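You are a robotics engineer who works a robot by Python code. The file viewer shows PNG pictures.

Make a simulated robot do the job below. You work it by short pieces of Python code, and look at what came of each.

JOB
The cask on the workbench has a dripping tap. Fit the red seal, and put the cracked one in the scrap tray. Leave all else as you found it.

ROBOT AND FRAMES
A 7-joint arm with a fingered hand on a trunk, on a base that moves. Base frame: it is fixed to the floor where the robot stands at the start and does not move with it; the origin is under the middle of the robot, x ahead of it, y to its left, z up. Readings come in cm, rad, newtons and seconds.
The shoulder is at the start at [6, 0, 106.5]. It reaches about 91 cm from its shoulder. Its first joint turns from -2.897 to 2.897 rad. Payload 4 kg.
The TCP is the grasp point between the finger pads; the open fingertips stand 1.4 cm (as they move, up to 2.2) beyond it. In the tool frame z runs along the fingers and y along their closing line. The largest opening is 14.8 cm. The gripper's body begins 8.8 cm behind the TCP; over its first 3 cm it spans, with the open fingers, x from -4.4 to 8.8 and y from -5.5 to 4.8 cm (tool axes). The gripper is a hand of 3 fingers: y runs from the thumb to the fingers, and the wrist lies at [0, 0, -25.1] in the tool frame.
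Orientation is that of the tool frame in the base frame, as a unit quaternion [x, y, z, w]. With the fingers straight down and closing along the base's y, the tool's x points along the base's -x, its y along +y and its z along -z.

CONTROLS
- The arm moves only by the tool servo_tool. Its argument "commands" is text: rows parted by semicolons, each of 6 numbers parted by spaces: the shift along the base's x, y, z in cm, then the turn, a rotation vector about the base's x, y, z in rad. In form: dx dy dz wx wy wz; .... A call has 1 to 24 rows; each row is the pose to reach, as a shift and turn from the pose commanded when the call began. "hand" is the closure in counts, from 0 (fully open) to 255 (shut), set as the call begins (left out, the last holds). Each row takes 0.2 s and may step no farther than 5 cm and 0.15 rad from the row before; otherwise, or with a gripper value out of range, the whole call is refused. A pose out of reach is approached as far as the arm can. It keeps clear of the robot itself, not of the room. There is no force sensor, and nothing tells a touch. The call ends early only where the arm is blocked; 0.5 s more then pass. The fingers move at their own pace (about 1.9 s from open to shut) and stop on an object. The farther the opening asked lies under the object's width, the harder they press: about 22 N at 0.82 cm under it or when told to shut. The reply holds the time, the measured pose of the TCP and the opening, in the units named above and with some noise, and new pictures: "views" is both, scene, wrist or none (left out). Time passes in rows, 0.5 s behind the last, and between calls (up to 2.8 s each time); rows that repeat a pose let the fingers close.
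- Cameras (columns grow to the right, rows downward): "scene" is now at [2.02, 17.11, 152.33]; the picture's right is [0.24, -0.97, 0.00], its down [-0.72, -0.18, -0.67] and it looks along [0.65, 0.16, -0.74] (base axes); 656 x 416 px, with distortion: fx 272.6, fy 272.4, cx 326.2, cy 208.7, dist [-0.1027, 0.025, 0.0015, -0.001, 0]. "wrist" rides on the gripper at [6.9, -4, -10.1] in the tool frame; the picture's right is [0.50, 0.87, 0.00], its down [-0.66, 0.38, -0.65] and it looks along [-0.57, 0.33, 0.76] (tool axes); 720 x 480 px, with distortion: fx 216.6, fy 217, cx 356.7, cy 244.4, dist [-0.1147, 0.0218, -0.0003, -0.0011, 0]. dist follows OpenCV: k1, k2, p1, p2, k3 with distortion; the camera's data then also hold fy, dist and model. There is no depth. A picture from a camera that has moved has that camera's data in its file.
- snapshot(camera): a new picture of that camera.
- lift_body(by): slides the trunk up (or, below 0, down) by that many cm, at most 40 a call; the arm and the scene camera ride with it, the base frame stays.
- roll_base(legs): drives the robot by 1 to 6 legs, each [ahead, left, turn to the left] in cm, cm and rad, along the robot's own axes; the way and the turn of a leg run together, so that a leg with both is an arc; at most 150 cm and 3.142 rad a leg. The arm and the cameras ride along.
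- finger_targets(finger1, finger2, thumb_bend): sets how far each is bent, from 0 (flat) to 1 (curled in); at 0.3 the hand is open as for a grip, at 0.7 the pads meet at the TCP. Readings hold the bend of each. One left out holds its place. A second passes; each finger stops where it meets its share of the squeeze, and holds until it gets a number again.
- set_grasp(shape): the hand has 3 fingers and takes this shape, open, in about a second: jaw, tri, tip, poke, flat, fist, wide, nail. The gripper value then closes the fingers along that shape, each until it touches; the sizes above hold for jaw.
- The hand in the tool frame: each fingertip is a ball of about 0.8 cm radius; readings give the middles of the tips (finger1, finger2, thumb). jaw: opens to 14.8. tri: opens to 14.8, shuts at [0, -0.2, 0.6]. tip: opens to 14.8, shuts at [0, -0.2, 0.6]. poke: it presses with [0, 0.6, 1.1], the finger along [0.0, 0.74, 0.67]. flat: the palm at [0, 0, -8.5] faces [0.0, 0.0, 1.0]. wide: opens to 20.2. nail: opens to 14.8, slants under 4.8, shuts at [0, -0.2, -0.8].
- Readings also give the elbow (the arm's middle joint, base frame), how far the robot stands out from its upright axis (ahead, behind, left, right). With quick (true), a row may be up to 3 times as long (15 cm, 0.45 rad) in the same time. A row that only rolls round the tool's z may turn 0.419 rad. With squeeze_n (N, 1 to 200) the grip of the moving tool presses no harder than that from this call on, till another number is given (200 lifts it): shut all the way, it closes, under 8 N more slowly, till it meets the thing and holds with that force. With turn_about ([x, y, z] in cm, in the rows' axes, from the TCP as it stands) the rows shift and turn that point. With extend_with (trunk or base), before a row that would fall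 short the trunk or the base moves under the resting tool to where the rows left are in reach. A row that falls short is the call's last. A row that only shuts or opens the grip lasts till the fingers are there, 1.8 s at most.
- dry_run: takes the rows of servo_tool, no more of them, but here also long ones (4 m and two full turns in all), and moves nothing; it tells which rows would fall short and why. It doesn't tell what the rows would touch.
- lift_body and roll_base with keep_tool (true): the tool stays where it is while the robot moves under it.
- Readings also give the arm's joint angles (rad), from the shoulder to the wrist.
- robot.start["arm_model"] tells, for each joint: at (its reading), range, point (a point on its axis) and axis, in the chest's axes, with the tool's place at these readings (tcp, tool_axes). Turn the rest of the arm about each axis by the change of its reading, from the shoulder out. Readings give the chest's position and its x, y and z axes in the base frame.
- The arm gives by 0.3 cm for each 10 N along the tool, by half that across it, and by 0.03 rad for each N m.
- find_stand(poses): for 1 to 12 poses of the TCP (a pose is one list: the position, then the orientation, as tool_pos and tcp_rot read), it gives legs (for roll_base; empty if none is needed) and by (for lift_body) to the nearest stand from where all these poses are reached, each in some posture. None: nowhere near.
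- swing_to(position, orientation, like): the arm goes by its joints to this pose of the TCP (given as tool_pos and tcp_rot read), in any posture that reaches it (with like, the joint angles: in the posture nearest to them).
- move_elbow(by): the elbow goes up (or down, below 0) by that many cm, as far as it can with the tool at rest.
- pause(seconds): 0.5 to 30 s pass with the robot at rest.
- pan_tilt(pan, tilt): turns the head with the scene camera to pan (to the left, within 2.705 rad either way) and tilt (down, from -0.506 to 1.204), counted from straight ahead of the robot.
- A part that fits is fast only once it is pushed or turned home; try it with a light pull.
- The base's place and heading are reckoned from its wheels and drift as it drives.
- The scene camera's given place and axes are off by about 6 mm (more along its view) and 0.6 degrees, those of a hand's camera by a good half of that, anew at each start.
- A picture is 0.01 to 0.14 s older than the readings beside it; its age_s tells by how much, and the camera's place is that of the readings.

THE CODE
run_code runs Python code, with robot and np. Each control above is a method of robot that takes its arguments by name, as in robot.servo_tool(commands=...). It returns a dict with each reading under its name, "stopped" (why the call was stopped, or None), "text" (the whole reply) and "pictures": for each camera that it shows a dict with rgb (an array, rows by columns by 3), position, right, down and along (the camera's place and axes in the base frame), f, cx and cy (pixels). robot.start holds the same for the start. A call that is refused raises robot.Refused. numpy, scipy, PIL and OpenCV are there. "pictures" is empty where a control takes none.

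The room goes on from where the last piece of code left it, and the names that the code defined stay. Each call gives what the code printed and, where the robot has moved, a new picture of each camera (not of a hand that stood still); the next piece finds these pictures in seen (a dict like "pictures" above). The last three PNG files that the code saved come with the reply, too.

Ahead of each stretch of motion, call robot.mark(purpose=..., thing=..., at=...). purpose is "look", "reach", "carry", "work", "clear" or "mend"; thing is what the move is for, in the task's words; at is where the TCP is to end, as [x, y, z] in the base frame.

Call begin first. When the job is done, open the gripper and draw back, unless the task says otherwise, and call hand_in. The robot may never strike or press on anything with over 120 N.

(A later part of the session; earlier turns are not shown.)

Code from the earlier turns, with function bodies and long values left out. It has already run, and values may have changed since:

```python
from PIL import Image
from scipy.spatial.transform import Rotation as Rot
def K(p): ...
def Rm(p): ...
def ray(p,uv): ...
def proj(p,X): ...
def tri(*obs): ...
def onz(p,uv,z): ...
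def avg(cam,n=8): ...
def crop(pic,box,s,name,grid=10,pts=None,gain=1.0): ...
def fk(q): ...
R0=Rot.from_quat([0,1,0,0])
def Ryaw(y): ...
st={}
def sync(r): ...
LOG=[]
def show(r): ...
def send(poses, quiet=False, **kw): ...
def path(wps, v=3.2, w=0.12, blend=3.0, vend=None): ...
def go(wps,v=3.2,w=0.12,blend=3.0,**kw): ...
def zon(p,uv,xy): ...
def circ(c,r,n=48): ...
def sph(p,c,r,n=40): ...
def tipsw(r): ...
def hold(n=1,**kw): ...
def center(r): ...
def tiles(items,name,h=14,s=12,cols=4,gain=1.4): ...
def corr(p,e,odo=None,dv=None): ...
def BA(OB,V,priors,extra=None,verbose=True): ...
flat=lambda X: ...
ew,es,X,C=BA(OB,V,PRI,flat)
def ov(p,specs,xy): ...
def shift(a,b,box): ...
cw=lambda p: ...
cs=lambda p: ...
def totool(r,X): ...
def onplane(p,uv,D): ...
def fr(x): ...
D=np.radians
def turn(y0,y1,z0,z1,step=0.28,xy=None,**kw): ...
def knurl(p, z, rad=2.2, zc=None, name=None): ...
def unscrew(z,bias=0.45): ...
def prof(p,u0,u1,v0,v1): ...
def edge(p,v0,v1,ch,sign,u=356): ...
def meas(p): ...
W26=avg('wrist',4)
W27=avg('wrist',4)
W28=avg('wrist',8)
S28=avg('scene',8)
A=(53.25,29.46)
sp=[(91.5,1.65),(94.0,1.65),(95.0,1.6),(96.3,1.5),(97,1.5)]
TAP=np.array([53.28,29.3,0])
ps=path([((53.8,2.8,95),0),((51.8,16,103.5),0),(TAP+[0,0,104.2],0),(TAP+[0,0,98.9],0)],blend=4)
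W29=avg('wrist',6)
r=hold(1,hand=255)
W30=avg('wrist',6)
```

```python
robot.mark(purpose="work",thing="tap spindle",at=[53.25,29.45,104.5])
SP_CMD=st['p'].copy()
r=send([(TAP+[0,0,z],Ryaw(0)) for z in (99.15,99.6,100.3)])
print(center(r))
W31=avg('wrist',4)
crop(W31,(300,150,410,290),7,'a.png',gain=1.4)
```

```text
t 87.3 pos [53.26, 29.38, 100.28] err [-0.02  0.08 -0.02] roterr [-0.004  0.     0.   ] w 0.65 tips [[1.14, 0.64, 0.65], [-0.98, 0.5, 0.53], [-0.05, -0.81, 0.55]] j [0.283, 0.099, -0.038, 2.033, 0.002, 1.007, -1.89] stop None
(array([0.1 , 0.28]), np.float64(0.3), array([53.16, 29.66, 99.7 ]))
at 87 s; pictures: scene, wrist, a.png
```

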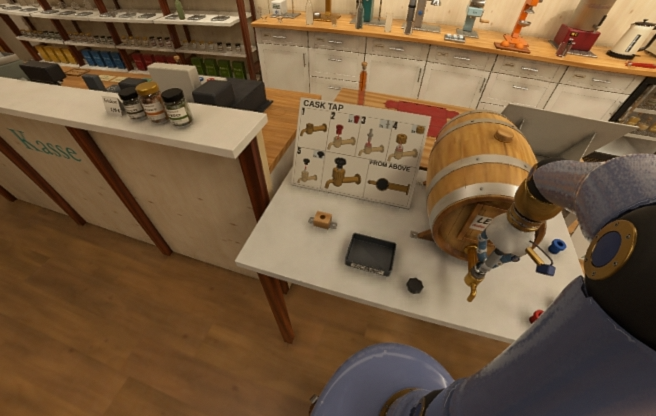

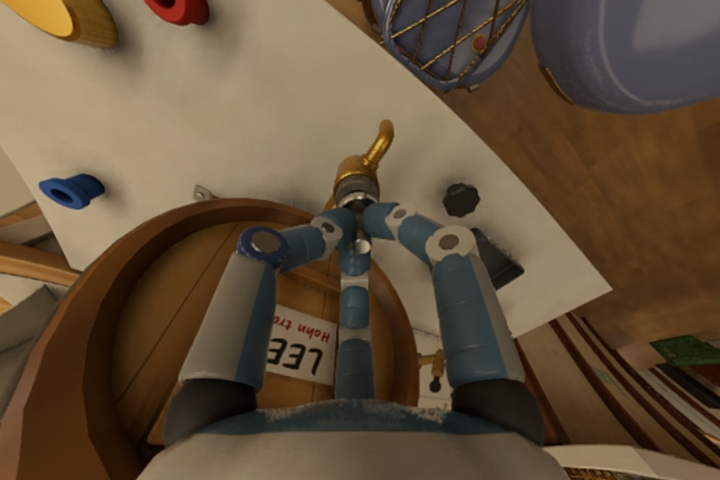

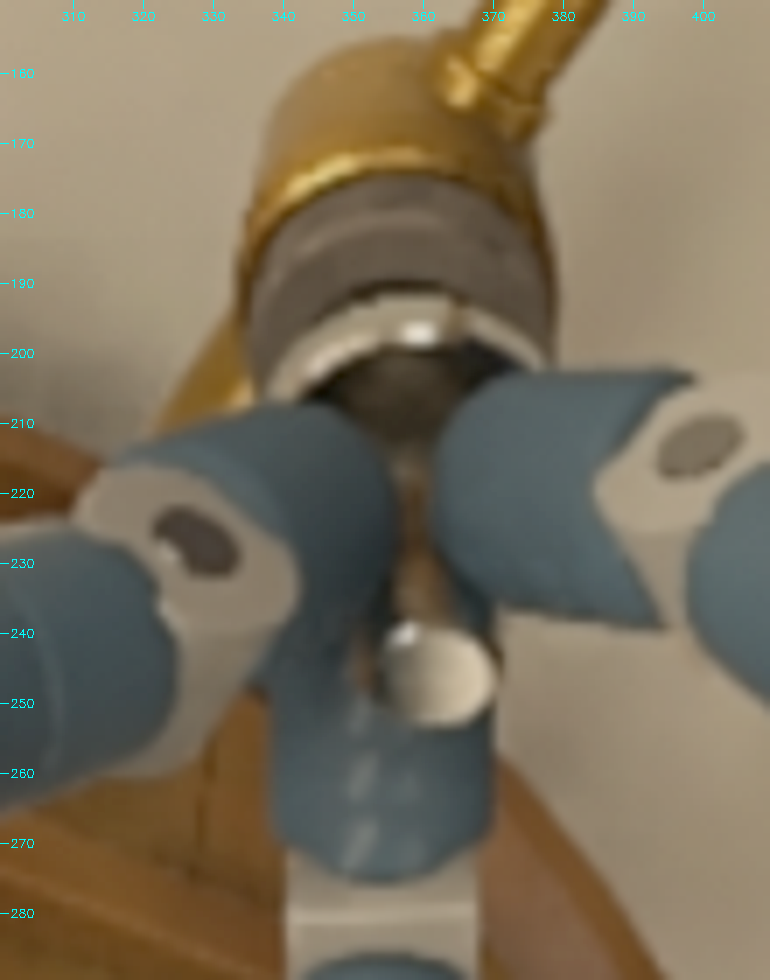

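```python
SPXY=TAP+[0.02,-0.2,0]
r=send([(SPXY+[0,0,z],Ryaw(0)) for z in (100.45,101.0,102.0,103.2,104.2,104.6)])
print(center(r))
W32=avg('wrist',6);S32=avg('scene',8)
crop(W32,(300,130,410,280),7,'a.png',gain=1.4)
crop(S32,(455,235,520,305),14,'b.png',gain=1.4)
```

```text
t 88.8 pos [53.41, 29.22, 104.63] err [0.11 0.12 0.03] roterr [-0.004  0.     0.   ] w 0.59 tips [[1.14, 0.64, 0.65], [-0.98, 0.5, 0.53], [0.04, -0.72, 0.48]] j [0.283, 0.052, -0.038, 1.946, 0.0, 1.14, -1.89] stop None
(array([0.09, 0.36]), np.float64(0.28), array([ 53.32,  29.58, 104.08]))
at 89 s; pictures: scene, wrist, a.png, b.png
```

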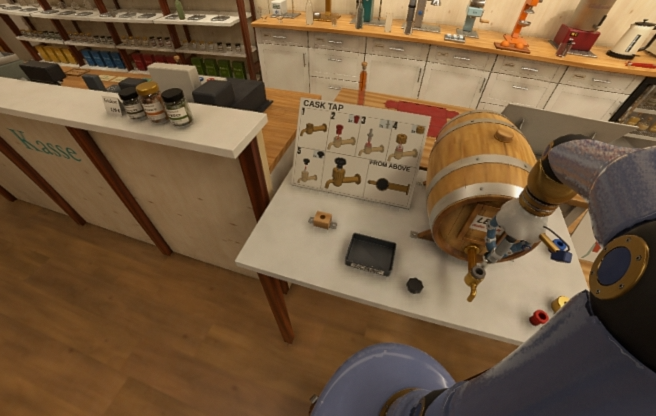

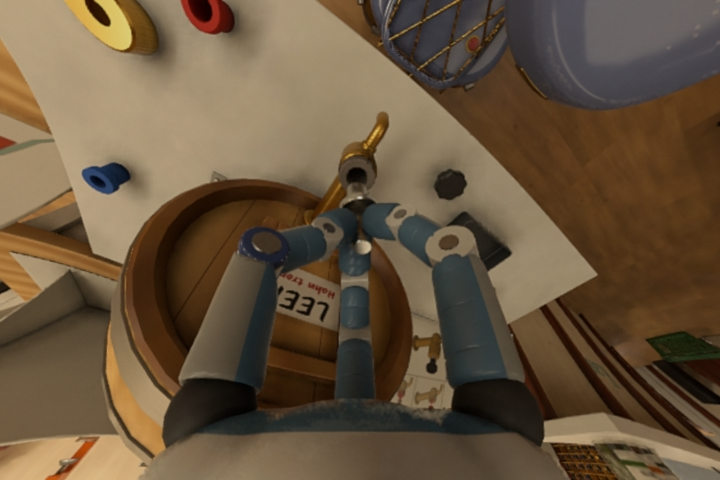

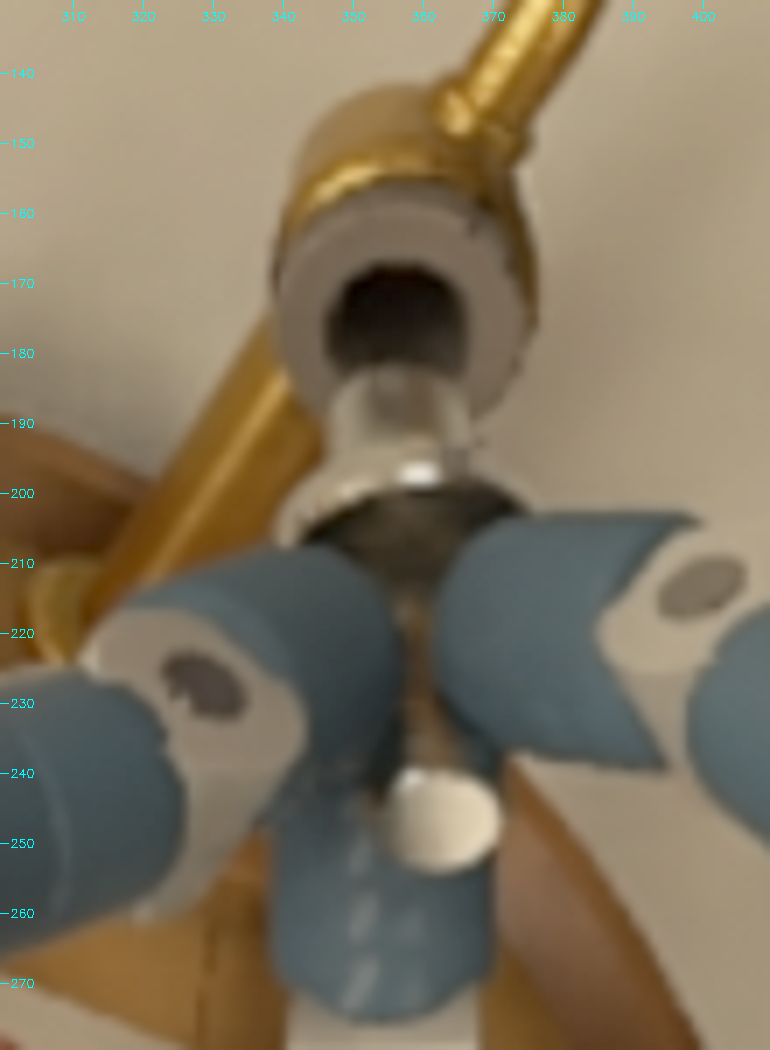

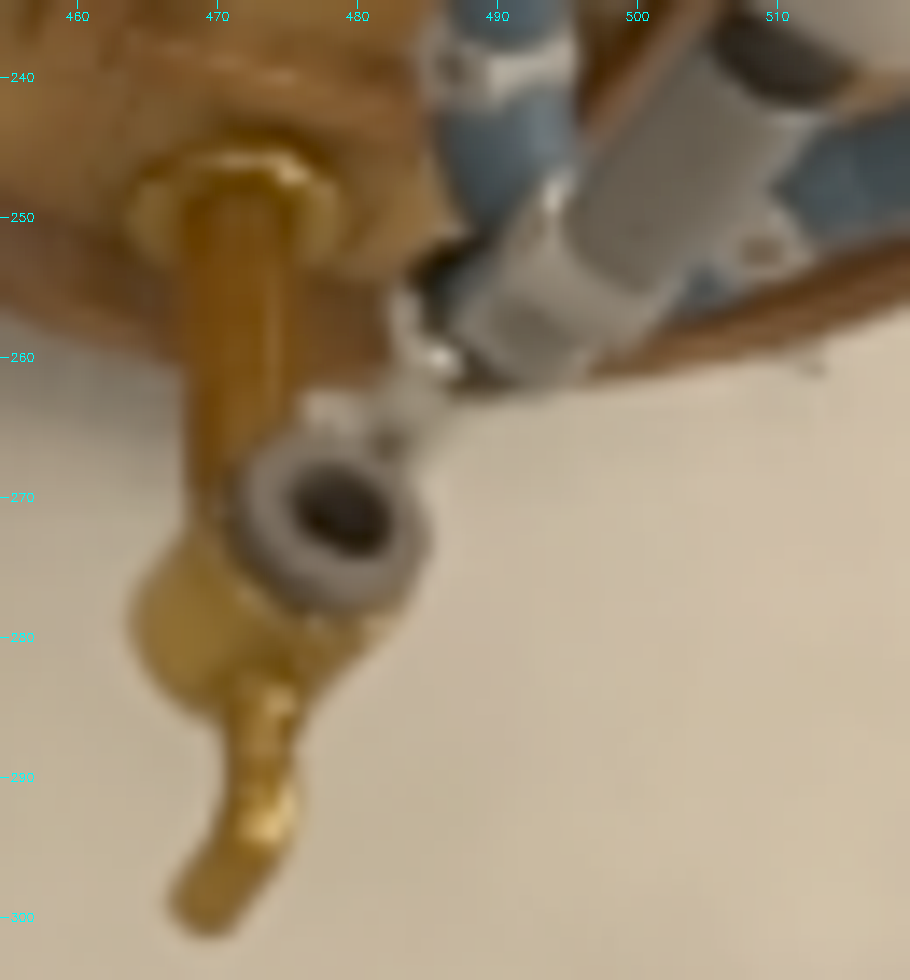

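```python
def toolcam(p,r):
    q=dict(cw(p));Ri=Rot.from_quat(r['tcp_rot']).inv()
    q['position']=Ri.apply(q['position']-np.array(r['tool_pos']))
    for k in('right','down','along'): q[k]=Ri.apply(q[k])
    return q
T32=toolcam(W32,r);print(T32['position'])
for n,uv in [('W29',(359,243.7)),('W30',(358.7,245.3)),('W31',(362,246.5)),('W32',(362.7,247))]: print(n,onz(T32,uv,-1.3))
print('seal hole',zon(cw(W32),(356.3,175.3),A),onz(cw(W32),(356.3,175.3),96.3),tri((cw(W32),(356.3,175.3)),(cs(S32),(478.8,270.9))))
def cyl(c0,c1,specs):
    c0,c1=np.array(c0,float),np.array(c1,float);ax=(c1-c0)/np.linalg.norm(c1-c0);u=np.cross(ax,[0,1,0]);u/=np.linalg.norm(u);v=np.cross(ax,u);a=np.linspace(0,2*np.pi,48,endpoint=False)
    return np.vstack([c0+ax*s_+rad*(np.outer(np.cos(a),u)+np.outer(np.sin(a),v)) for s_,rad in specs])
spec=[(0,.45),(3.3,1.4),(3.9,1.4),(6.3,.72)]
T29=toolcam(W29,LOG[-4])
crop(W29,(320,170,395,265),11,'a.png',gain=1.4,pts=proj(cw(W29),cyl((53.25,29.55,100.2),(53.25,29.5,94),spec[:3])))
c0=onz(T32,(362.7,247),-1.3)
crop(W32,(320,170,395,265),11,'b.png',gain=1.4,pts=proj(T32,cyl(c0,(0.02,0.2,5),spec)))
```

```text
[  6.90908626  -3.84720883 -10.09011514]
W29 [ 0.43  0.07 -1.3 ]
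W30 [ 0.32  0.11 -1.3 ]
W31 [ 0.34  0.31 -1.3 ]
W32 [ 0.33  0.36 -1.3 ]
seal hole [53.34 29.31 96.17] [53.29 29.28 96.3 ] (array([53.53, 29.4 , 96.02]), [0.14, 0.14])
at 89 s; pictures: a.png, b.png
```

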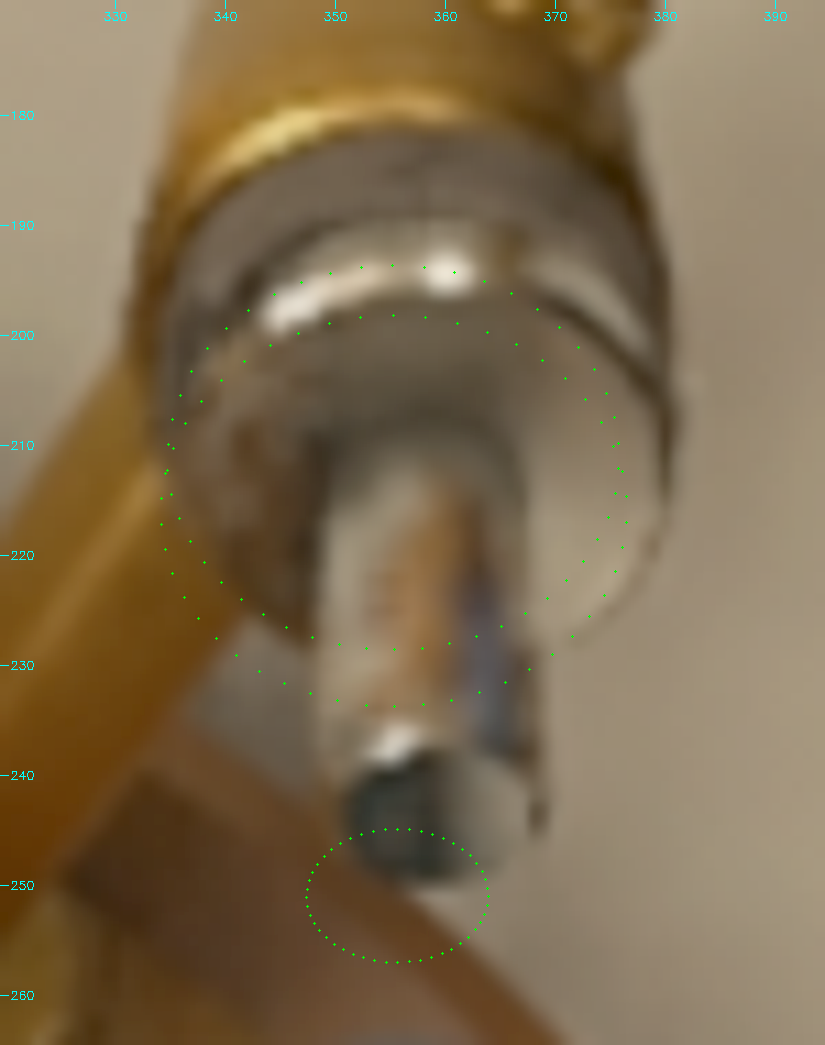

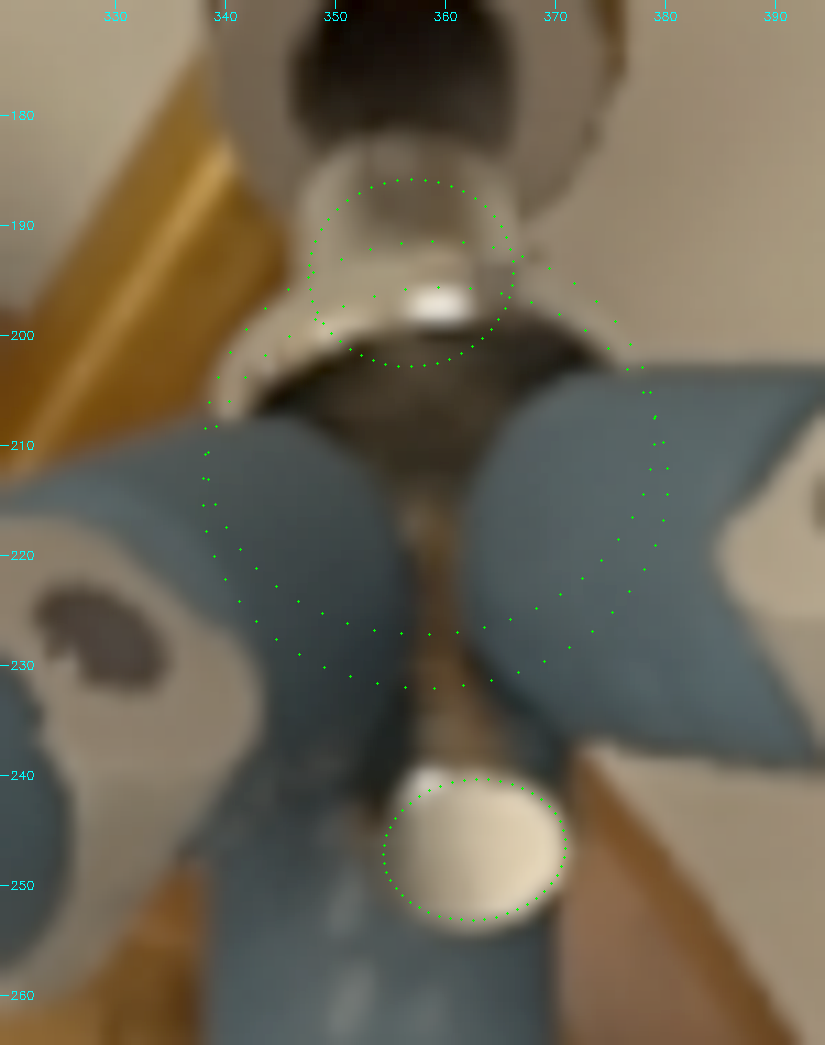

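```python
print([l['bend'] for l in LOG[-4:]])
robot.mark(purpose="carry",thing="tap spindle",at=[67.4,71.4,92])
r=hold(1,squeeze_n=8);print(r['bend'],center(r))
W33=avg('wrist',6)
for box in [(318,218,338,236),(352,236,373,256),(392,205,410,220),(350,190,370,202)]: print(shift(W32,W33,box))
crop(W33,(300,130,410,280),7,'a.png',gain=1.4)
```

```text
[[0.53, 0.53, 0.53], [0.67, 0.68, 0.69], [0.68, 0.69, 0.69], [0.68, 0.69, 0.69]]
t 89.5 pos [53.42, 29.22, 104.59] err [ 0.12  0.12 -0.01] roterr [-0.004  0.     0.   ] w 0.52 tips [[1.14, 0.64, 0.65], [-1.02, 0.61, 0.55], [-0.01, -0.92, 0.48]] j [0.283, 0.054, -0.038, 1.946, 0.0, 1.14, -1.89] stop None
[0.67, 0.68, 0.69] (array([0.07, 0.23]), np.float64(0.35), array([ 53.35,  29.45, 104.03]))
(array([-0.25, -0.25]), 0.993)
(array([0., 0.]), 0.995)
(array([0.25, 0.25]), 0.992)
(array([-0.25,  0.  ]), 0.981)
at 89 s; pictures: scene, wrist, a.png
```

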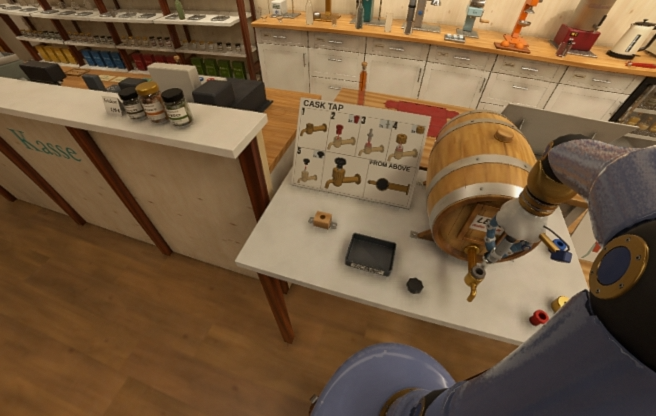

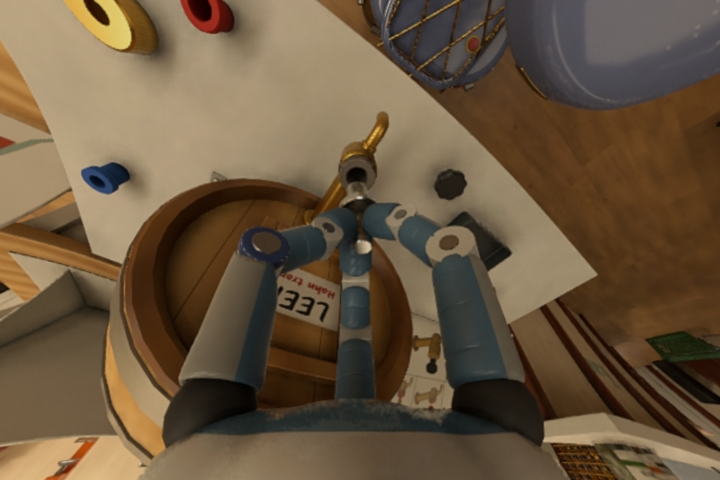

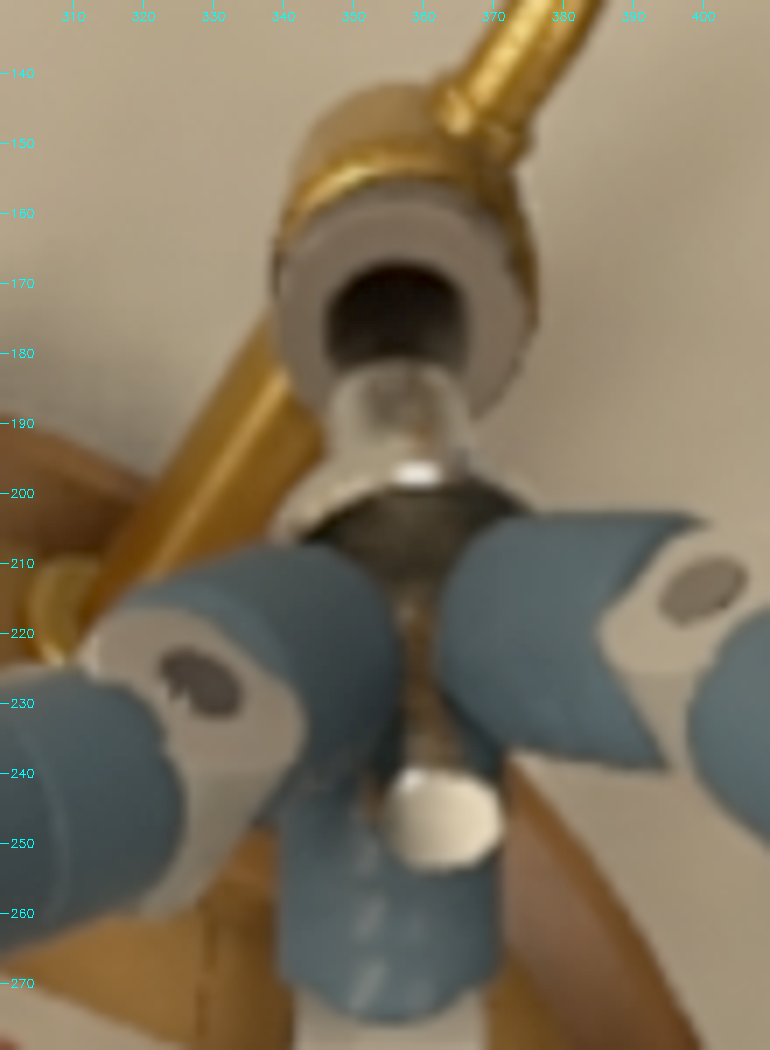

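```python
ps=path([((53.3,45,104.6),0),((67.0,70.5,100.5),0),((67.38,71.3,96.2),0)],blend=6)
print(robot.dry_run(commands='; '.join(' '.join('%.3f'%v for v in np.r_[p_-st['p'],0,0,0]) for p_,R_ in ps+[(np.array([67.38,71.3,91]),0)]))['text'])
r=send(ps);print(center(r))
W34=avg('wrist',8);S34=avg('scene',8)
crop(W34,(300,130,410,280),7,'a.png',gain=1.4)
crop(S34,(295,170,365,240),13,'b.png',gain=1.3)
```

```text
every row is in reach
fingertips at the last pose, as now bent (base frame): [[66.3, 72.1, 90.5], [68.4, 72.0, 90.5], [67.4, 70.6, 90.6]]
t 93.6 pos [67.35, 71.48, 96.21] err [-0.03  0.18  0.01] roterr [0. 0. 0.] w 0.52 tips [[1.03, 0.84, 0.59], [-1.17, 0.78, 0.65], [-0.01, -0.92, 0.48]] j [-0.408, 0.771, 0.284, 1.15, -0.206, 1.25, -0.888] stop None
(array([-0.06,  0.29]), np.float64(0.42), array([67.41, 71.77, 95.64]))
at 94 s; pictures: scene, wrist, a.png, b.png
```

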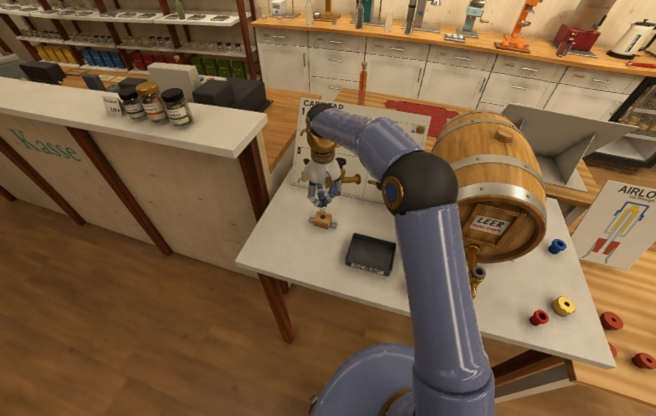

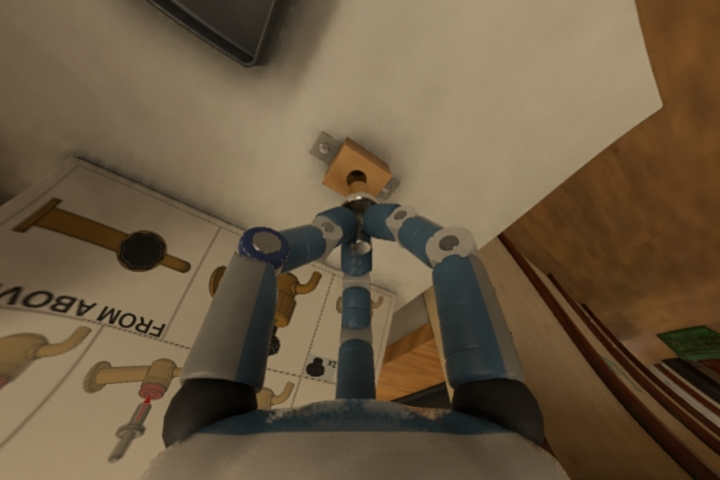

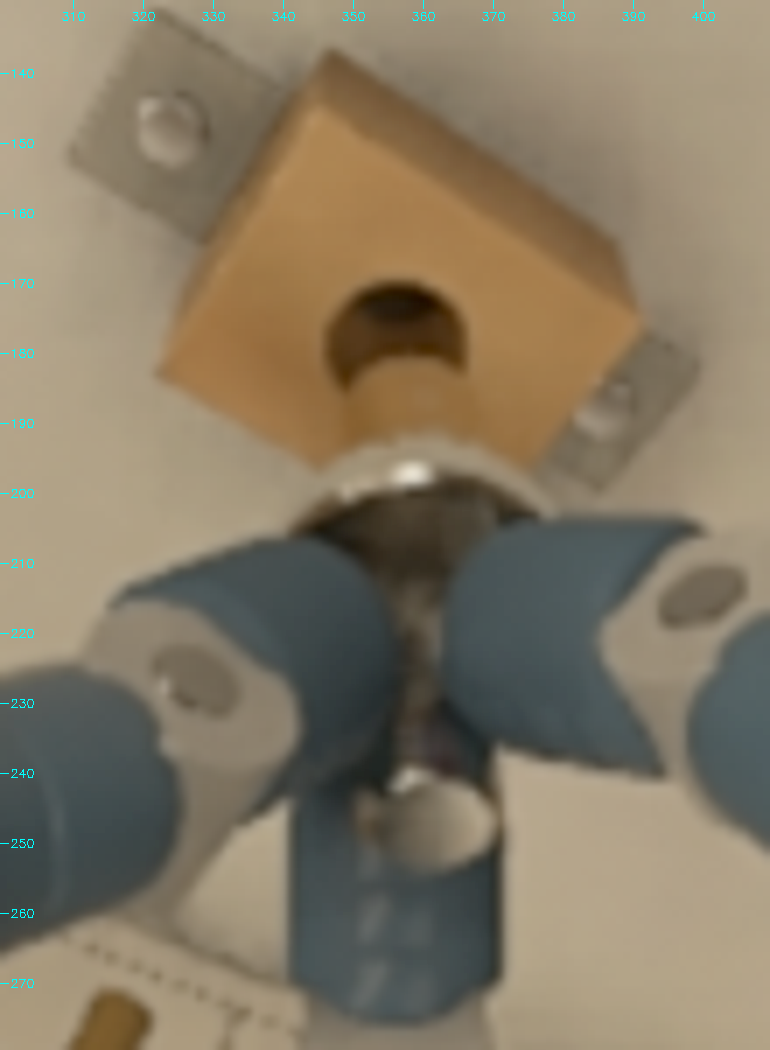

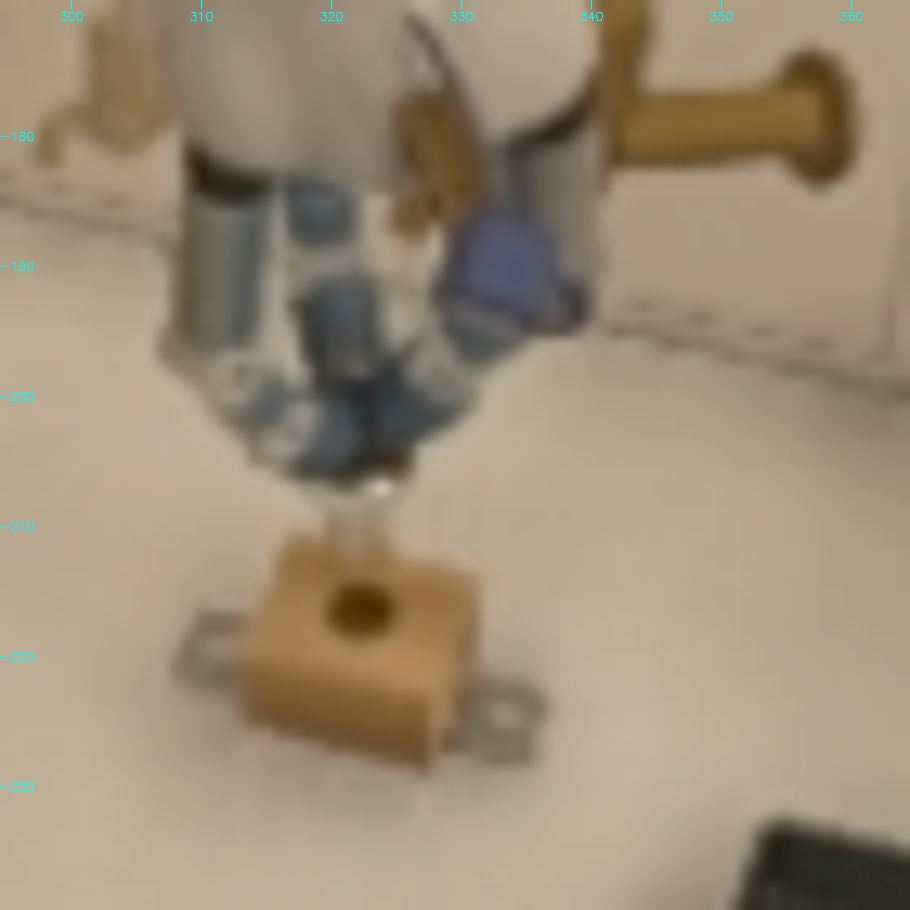

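```python
print('hole',tri((cw(W34),(356.2,178.6)),(C['W1'],(421.2,264.7)),(C['S1'],(322.3,216.5))),onz(cw(W34),(356.2,178.6),88.45))
print('screw',tri((cw(W34),(324,148.2)),(C['W1'],(407.5,249.5)),(C['W8'],(439,339)),(C['W2'],(468.7,286))))
T34=toolcam(W34,r)
for z in (7.6,7.75,7.9): print(z,onz(T34,(356.2,178.6),z))
for z in (4.8,5.2,5.6,6.0):
    e=onz(T34,(358.3,180.3),z);v=T34['position'][:2]-e[:2];v/=np.linalg.norm(v);print(z,'end centre',(e[:2]-v*.72).round(2),'W32',(onz(T32,(356.5,181.5),z)[:2]-v*.72).round(2))
crop(W34,(335,160,385,215),18,'a.png',gain=1.0)
im=Image.fromarray(W34['rgb']).crop((0,300,260,480)).rotate(180).resize((1040,720),Image.BICUBIC);im.save('b.png')
```

```text
hole (array([67.25, 71.51, 88.53]), [0.11, 0.09, 0.02]) [67.18 71.58 88.45]
screw (array([67.14, 68.08, 85.75]), [0.07, 0.05, 0.16, 0.08])
7.6 [0.23 0.07 7.6 ]
7.75 [0.17 0.1  7.75]
7.9 [0.11 0.13 7.9 ]
4.8 end centre [0.65 0.02] W32 [ 0.4  -0.03]
5.2 end centre [0.49 0.11] W32 [0.25 0.06]
5.6 end centre [0.34 0.21] W32 [0.09 0.15]
6.0 end centre [0.19 0.3 ] W32 [-0.07  0.25]
at 94 s; pictures: a.png, b.png
```

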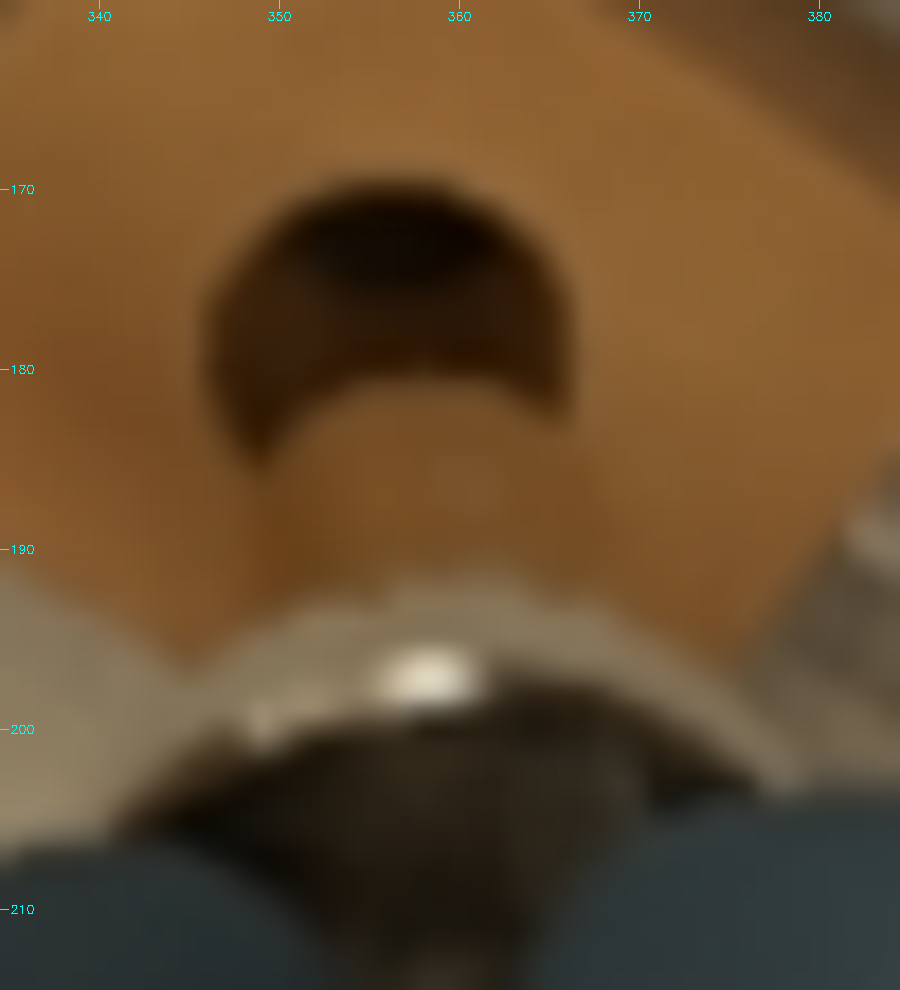

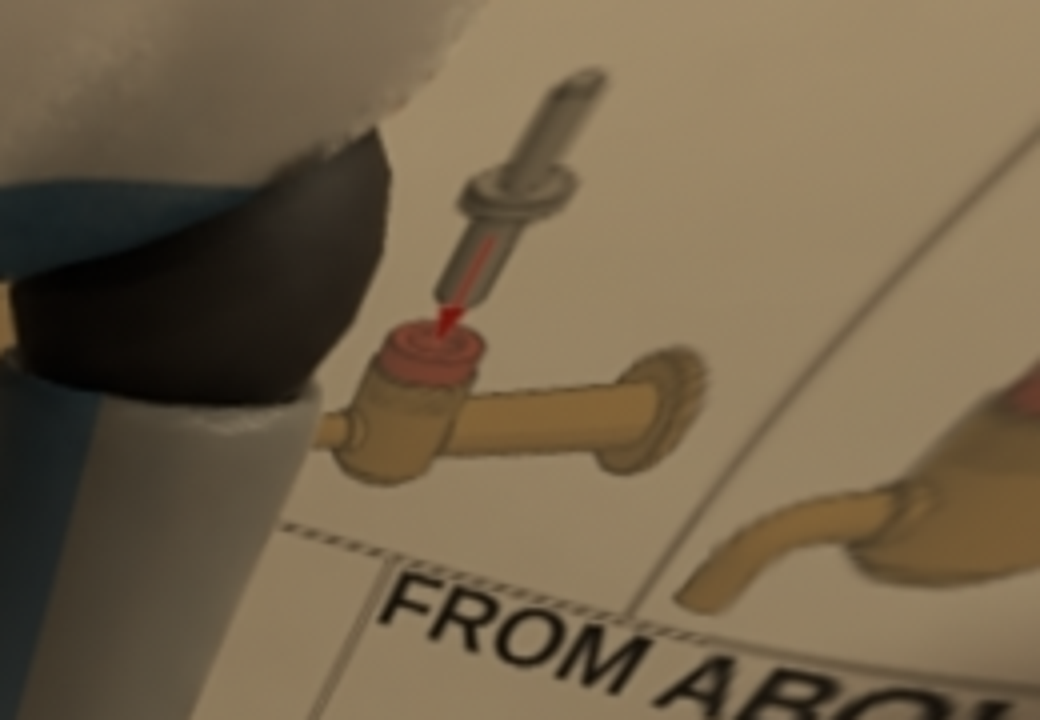

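```python
BLK=st['p'].copy()+[0.12,-0.12,0];BLK[2]=0
robot.mark(purpose="carry",thing="tap spindle",at=[67.45,71.35,91.7])
r=send([(BLK+[0,0,z],Ryaw(0)) for z in (95.6,94.8,94.1,93.5,93.0)])
print(center(r))
W35=avg('wrist',6);S35=avg('scene',6)
for box in [(318,218,338,236),(352,236,373,256),(350,190,370,202)]: print(shift(W34,W35,box))
crop(W35,(300,130,410,280),7,'a.png',gain=1.4)
crop(S35,(295,180,365,240),13,'b.png',gain=1.3)
```

```text
t 95.1 pos [67.35, 71.31, 92.95] err [-0.15  0.13 -0.05] roterr [0. 0. 0.] w 0.55 tips [[1.03, 0.84, 0.59], [-1.17, 0.78, 0.65], [-0.01, -0.92, 0.48]] j [-0.405, 0.798, 0.278, 1.199, -0.215, 1.173, -0.883] stop None
(array([-0.06,  0.29]), np.float64(0.42), array([67.41, 71.6 , 92.38]))
(array([0., 0.]), 0.998)
(array([0., 0.]), 0.979)
(array([0.  , 0.25]), 0.969)
at 95 s; pictures: scene, wrist, a.png, b.png
```

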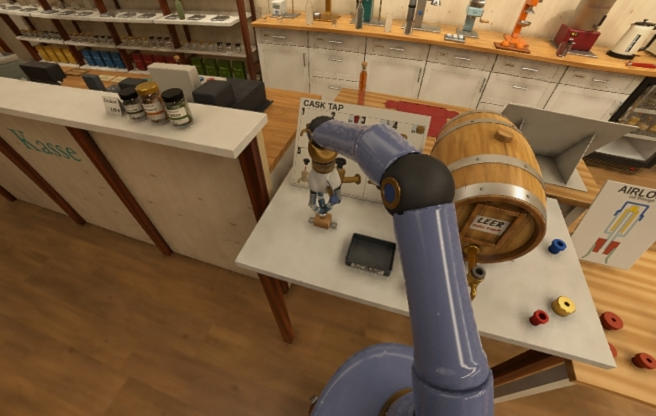

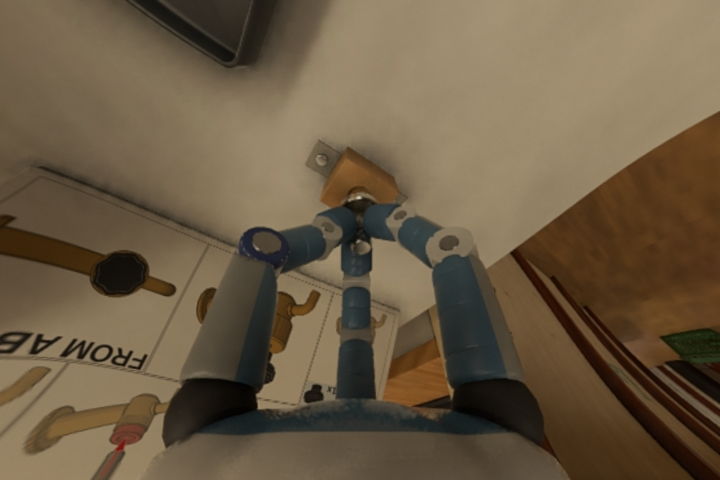

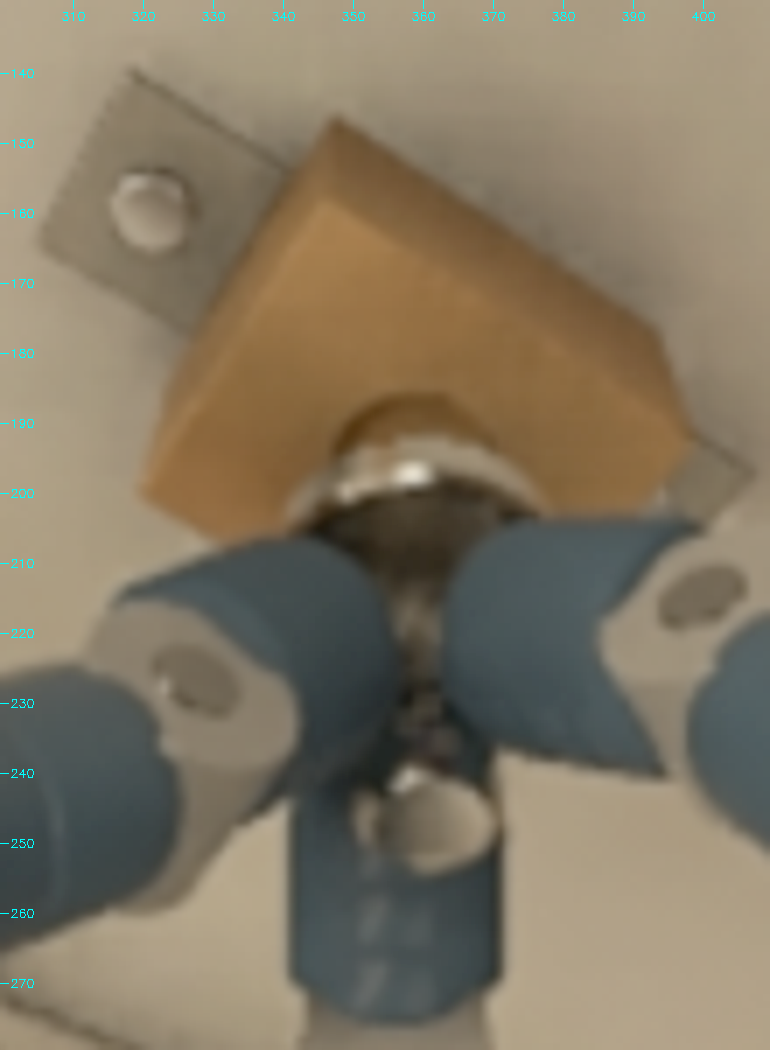

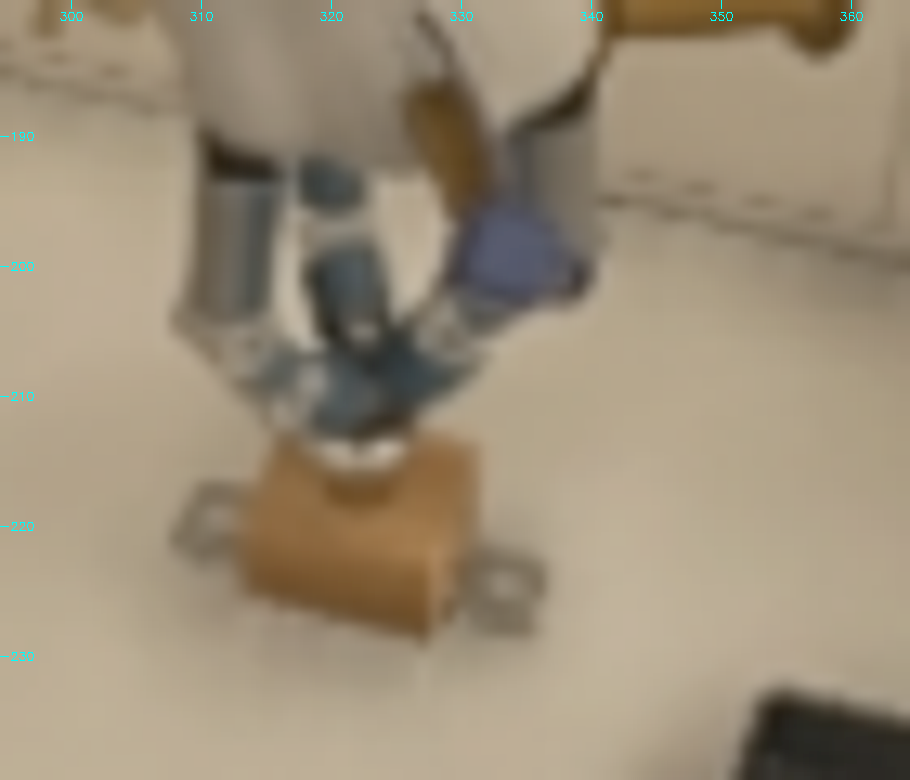

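```python
r=send([(BLK+[0,0,z],Ryaw(0)) for z in (92.5,91.9,91.5,91.35)])
W36=avg('wrist',4)
for box in [(352,236,373,256),(350,190,370,202)]: print(shift(W35,W36,box))
robot.mark(purpose="clear",thing="tap spindle",at=[67.45,71.35,91.35])
r=hold(1,hand=170)
W37=avg('wrist',6)
for box in [(352,236,373,256),(350,190,370,202)]: print(shift(W36,W37,box))
crop(W36,(300,130,410,280),7,'a.png',gain=1.4)
crop(W37,(300,130,410,280),7,'b.png',gain=1.4)
```

```text
t 96.4 pos [67.51, 71.36, 91.36] err [0.01 0.18 0.01] roterr [0. 0. 0.] w 0.52 tips [[1.03, 0.84, 0.59], [-1.17, 0.78, 0.65], [-0.01, -0.92, 0.48]] j [-0.405, 0.82, 0.274, 1.213, -0.22, 1.138, -0.881] stop None
(array([0.  , 0.25]), 0.948)
(array([0.25, 0.25]), 0.881)
t 97.9 pos [67.52, 71.37, 91.32] err [ 0.02  0.19 -0.03] roterr [0. 0. 0.] w 4.94 tips [[2.83, 1.59, 0.66], [-2.83, 1.65, 0.59], [0.06, -3.2, 0.58]] j [-0.405, 0.822, 0.274, 1.213, -0.22, 1.136, -0.88] stop None
(array([3., 8.]), 0.434)
(array([ 0.5, -2. ]), 0.876)
at 98 s; pictures: scene, wrist, a.png, b.png
```

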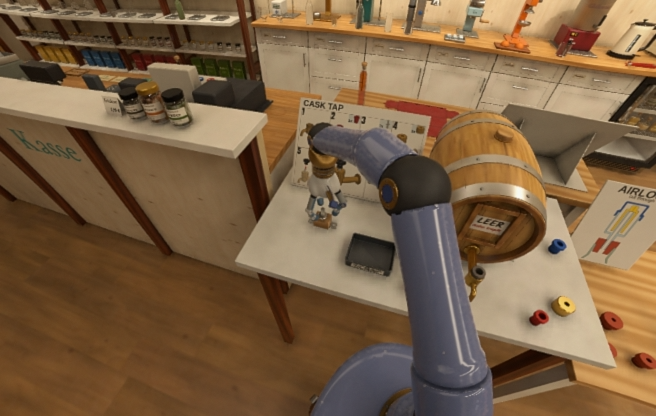

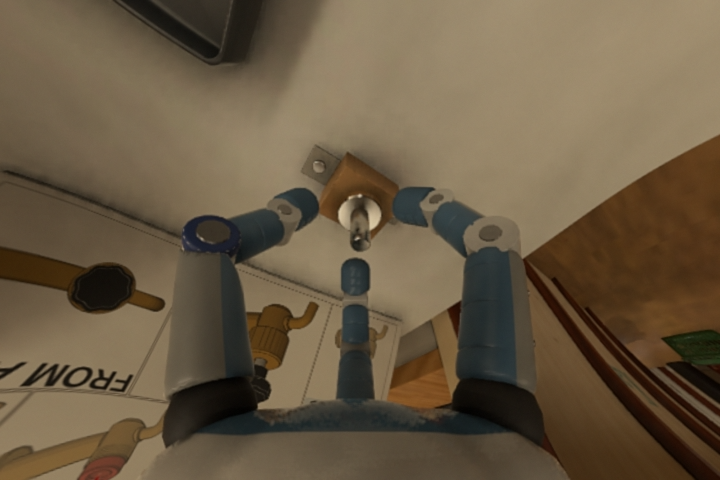

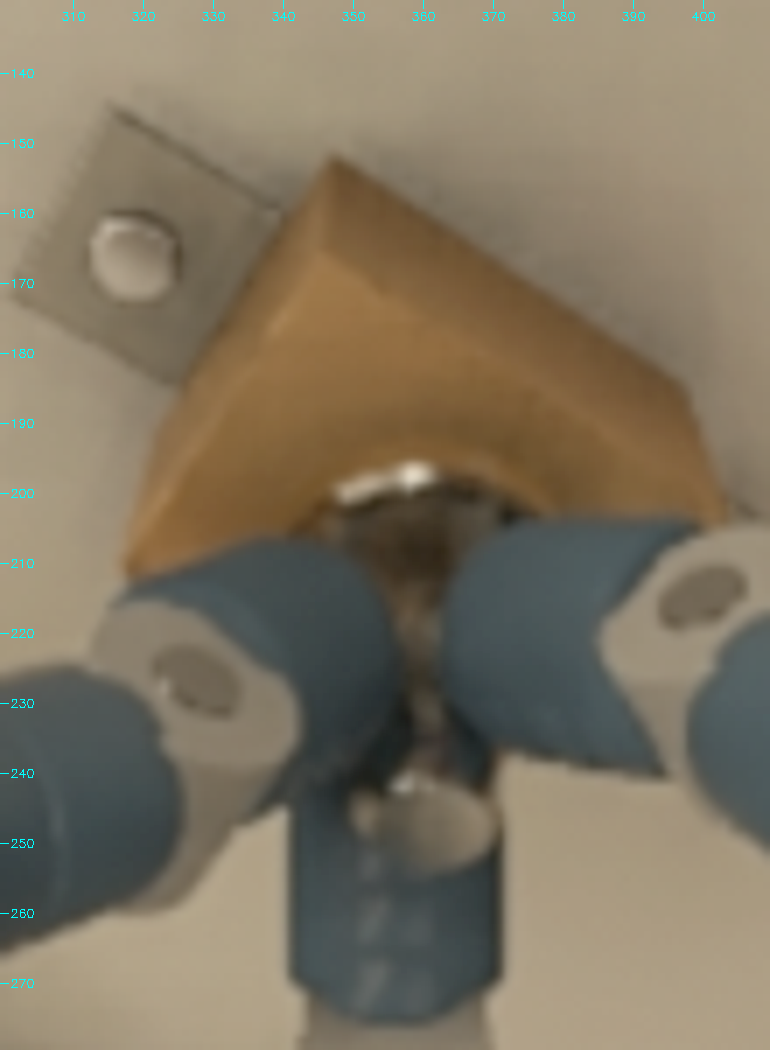

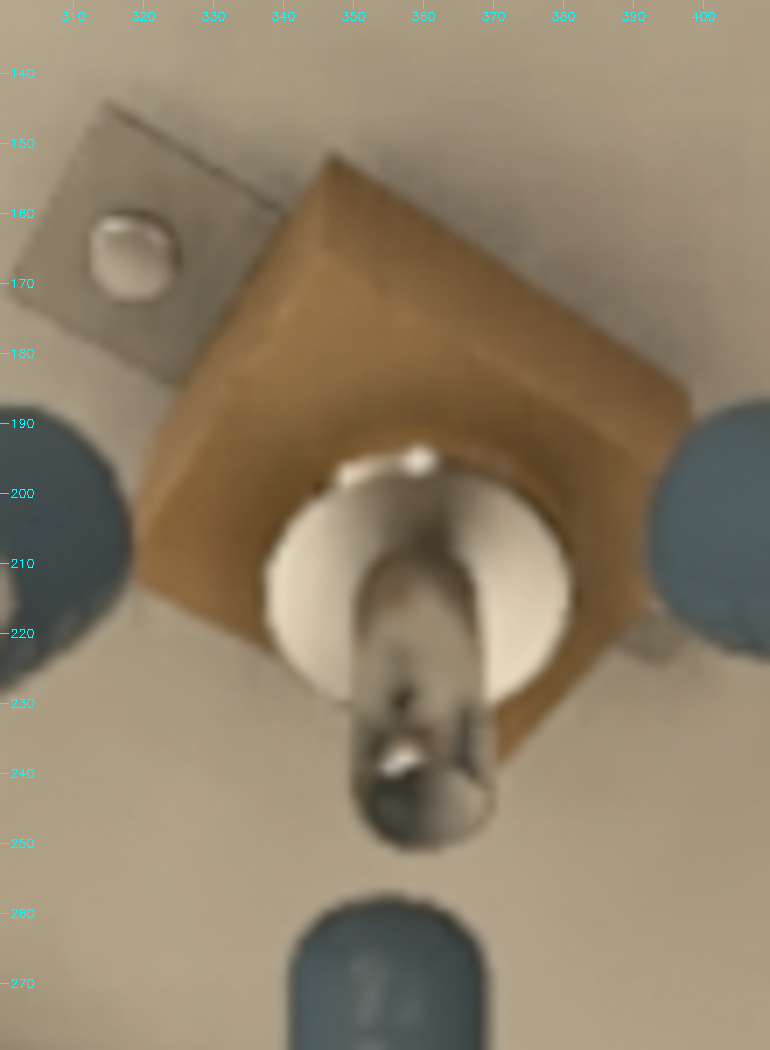

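```python
print('spindle top in tool',onz(toolcam(W37,r),(360.5,245),-1.1),'collar',onz(toolcam(W37,r),(359.3,213.5),2.2))
TAP=np.array([53.28,29.3,0])
robot.mark(purpose="reach",thing="cracked seal",at=[53.28,29.42,96.3])
ps=path([(BLK+[0,0,98.5],0),((53.5,46,101),0),(TAP+[0,0,101],0),(TAP+[0,0,96.3],0)],blend=5)
for p_,R_ in ps: print(p_.round(1),end=' | ')
r=send(ps)
W38=avg('wrist',6)
r=hold(1,hand=255,squeeze_n=200);print(center(r))
W39=avg('wrist',6)
crop(W38,(300,150,410,290),7,'a.png',gain=1.4)
crop(W39,(300,150,410,290),7,'b.png',gain=1.4)
```

```text
spindle top in tool [ 0.19  0.42 -1.1 ] collar [0.11 0.44 2.2 ]
[67.5 71.2 92.1] | [67.5 71.2 94.4] | [67.2 70.7 97.4] | [66.  68.4 98.8] | [64.5 65.7 99. ] | [63.  63.  99.3] | [61.5 60.4 99.6] | [60.  57.7 99.8] | [ 58.5  55.  100.1] | [ 57.   52.3 100.4] | [ 55.6  49.6 100.6] | [ 54.4  46.8 100.8] | [ 53.7  43.8 101. ] | [ 53.4  40.8 101. ] | [ 53.4  37.7 101. ] | [ 53.4  34.6 101. ] | [ 53.3  31.5 101. ] | [53.3 29.3 99.4] | [53.3 29.3 97.1] | [53.3 29.3 96.3] | t 102.4 pos [53.29, 29.24, 96.37] err [ 0.01 -0.06  0.07] roterr [0. 0. 0.] w 4.96 tips [[2.83, 1.59, 0.66], [-2.83, 1.65, 0.59], [0.06, -3.2, 0.58]] j [0.286, 0.162, -0.04, 2.094, 0.009, 0.888, -1.901] stop None
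t 103.9 pos [53.3, 29.23, 96.32] err [ 0.02 -0.07  0.02] roterr [0. 0. 0.] w 2.85 tips [[1.74, 1.14, 0.51], [-2.0, 1.08, 0.5], [0.11, -2.01, 0.56]] j [0.284, 0.162, -0.04, 2.094, 0.009, 0.885, -1.899] stop None
(array([-0.11,  0.1 ]), np.float64(1.32), array([53.41, 29.33, 95.8 ]))
at 104 s; pictures: scene, wrist, a.png, b.png
```

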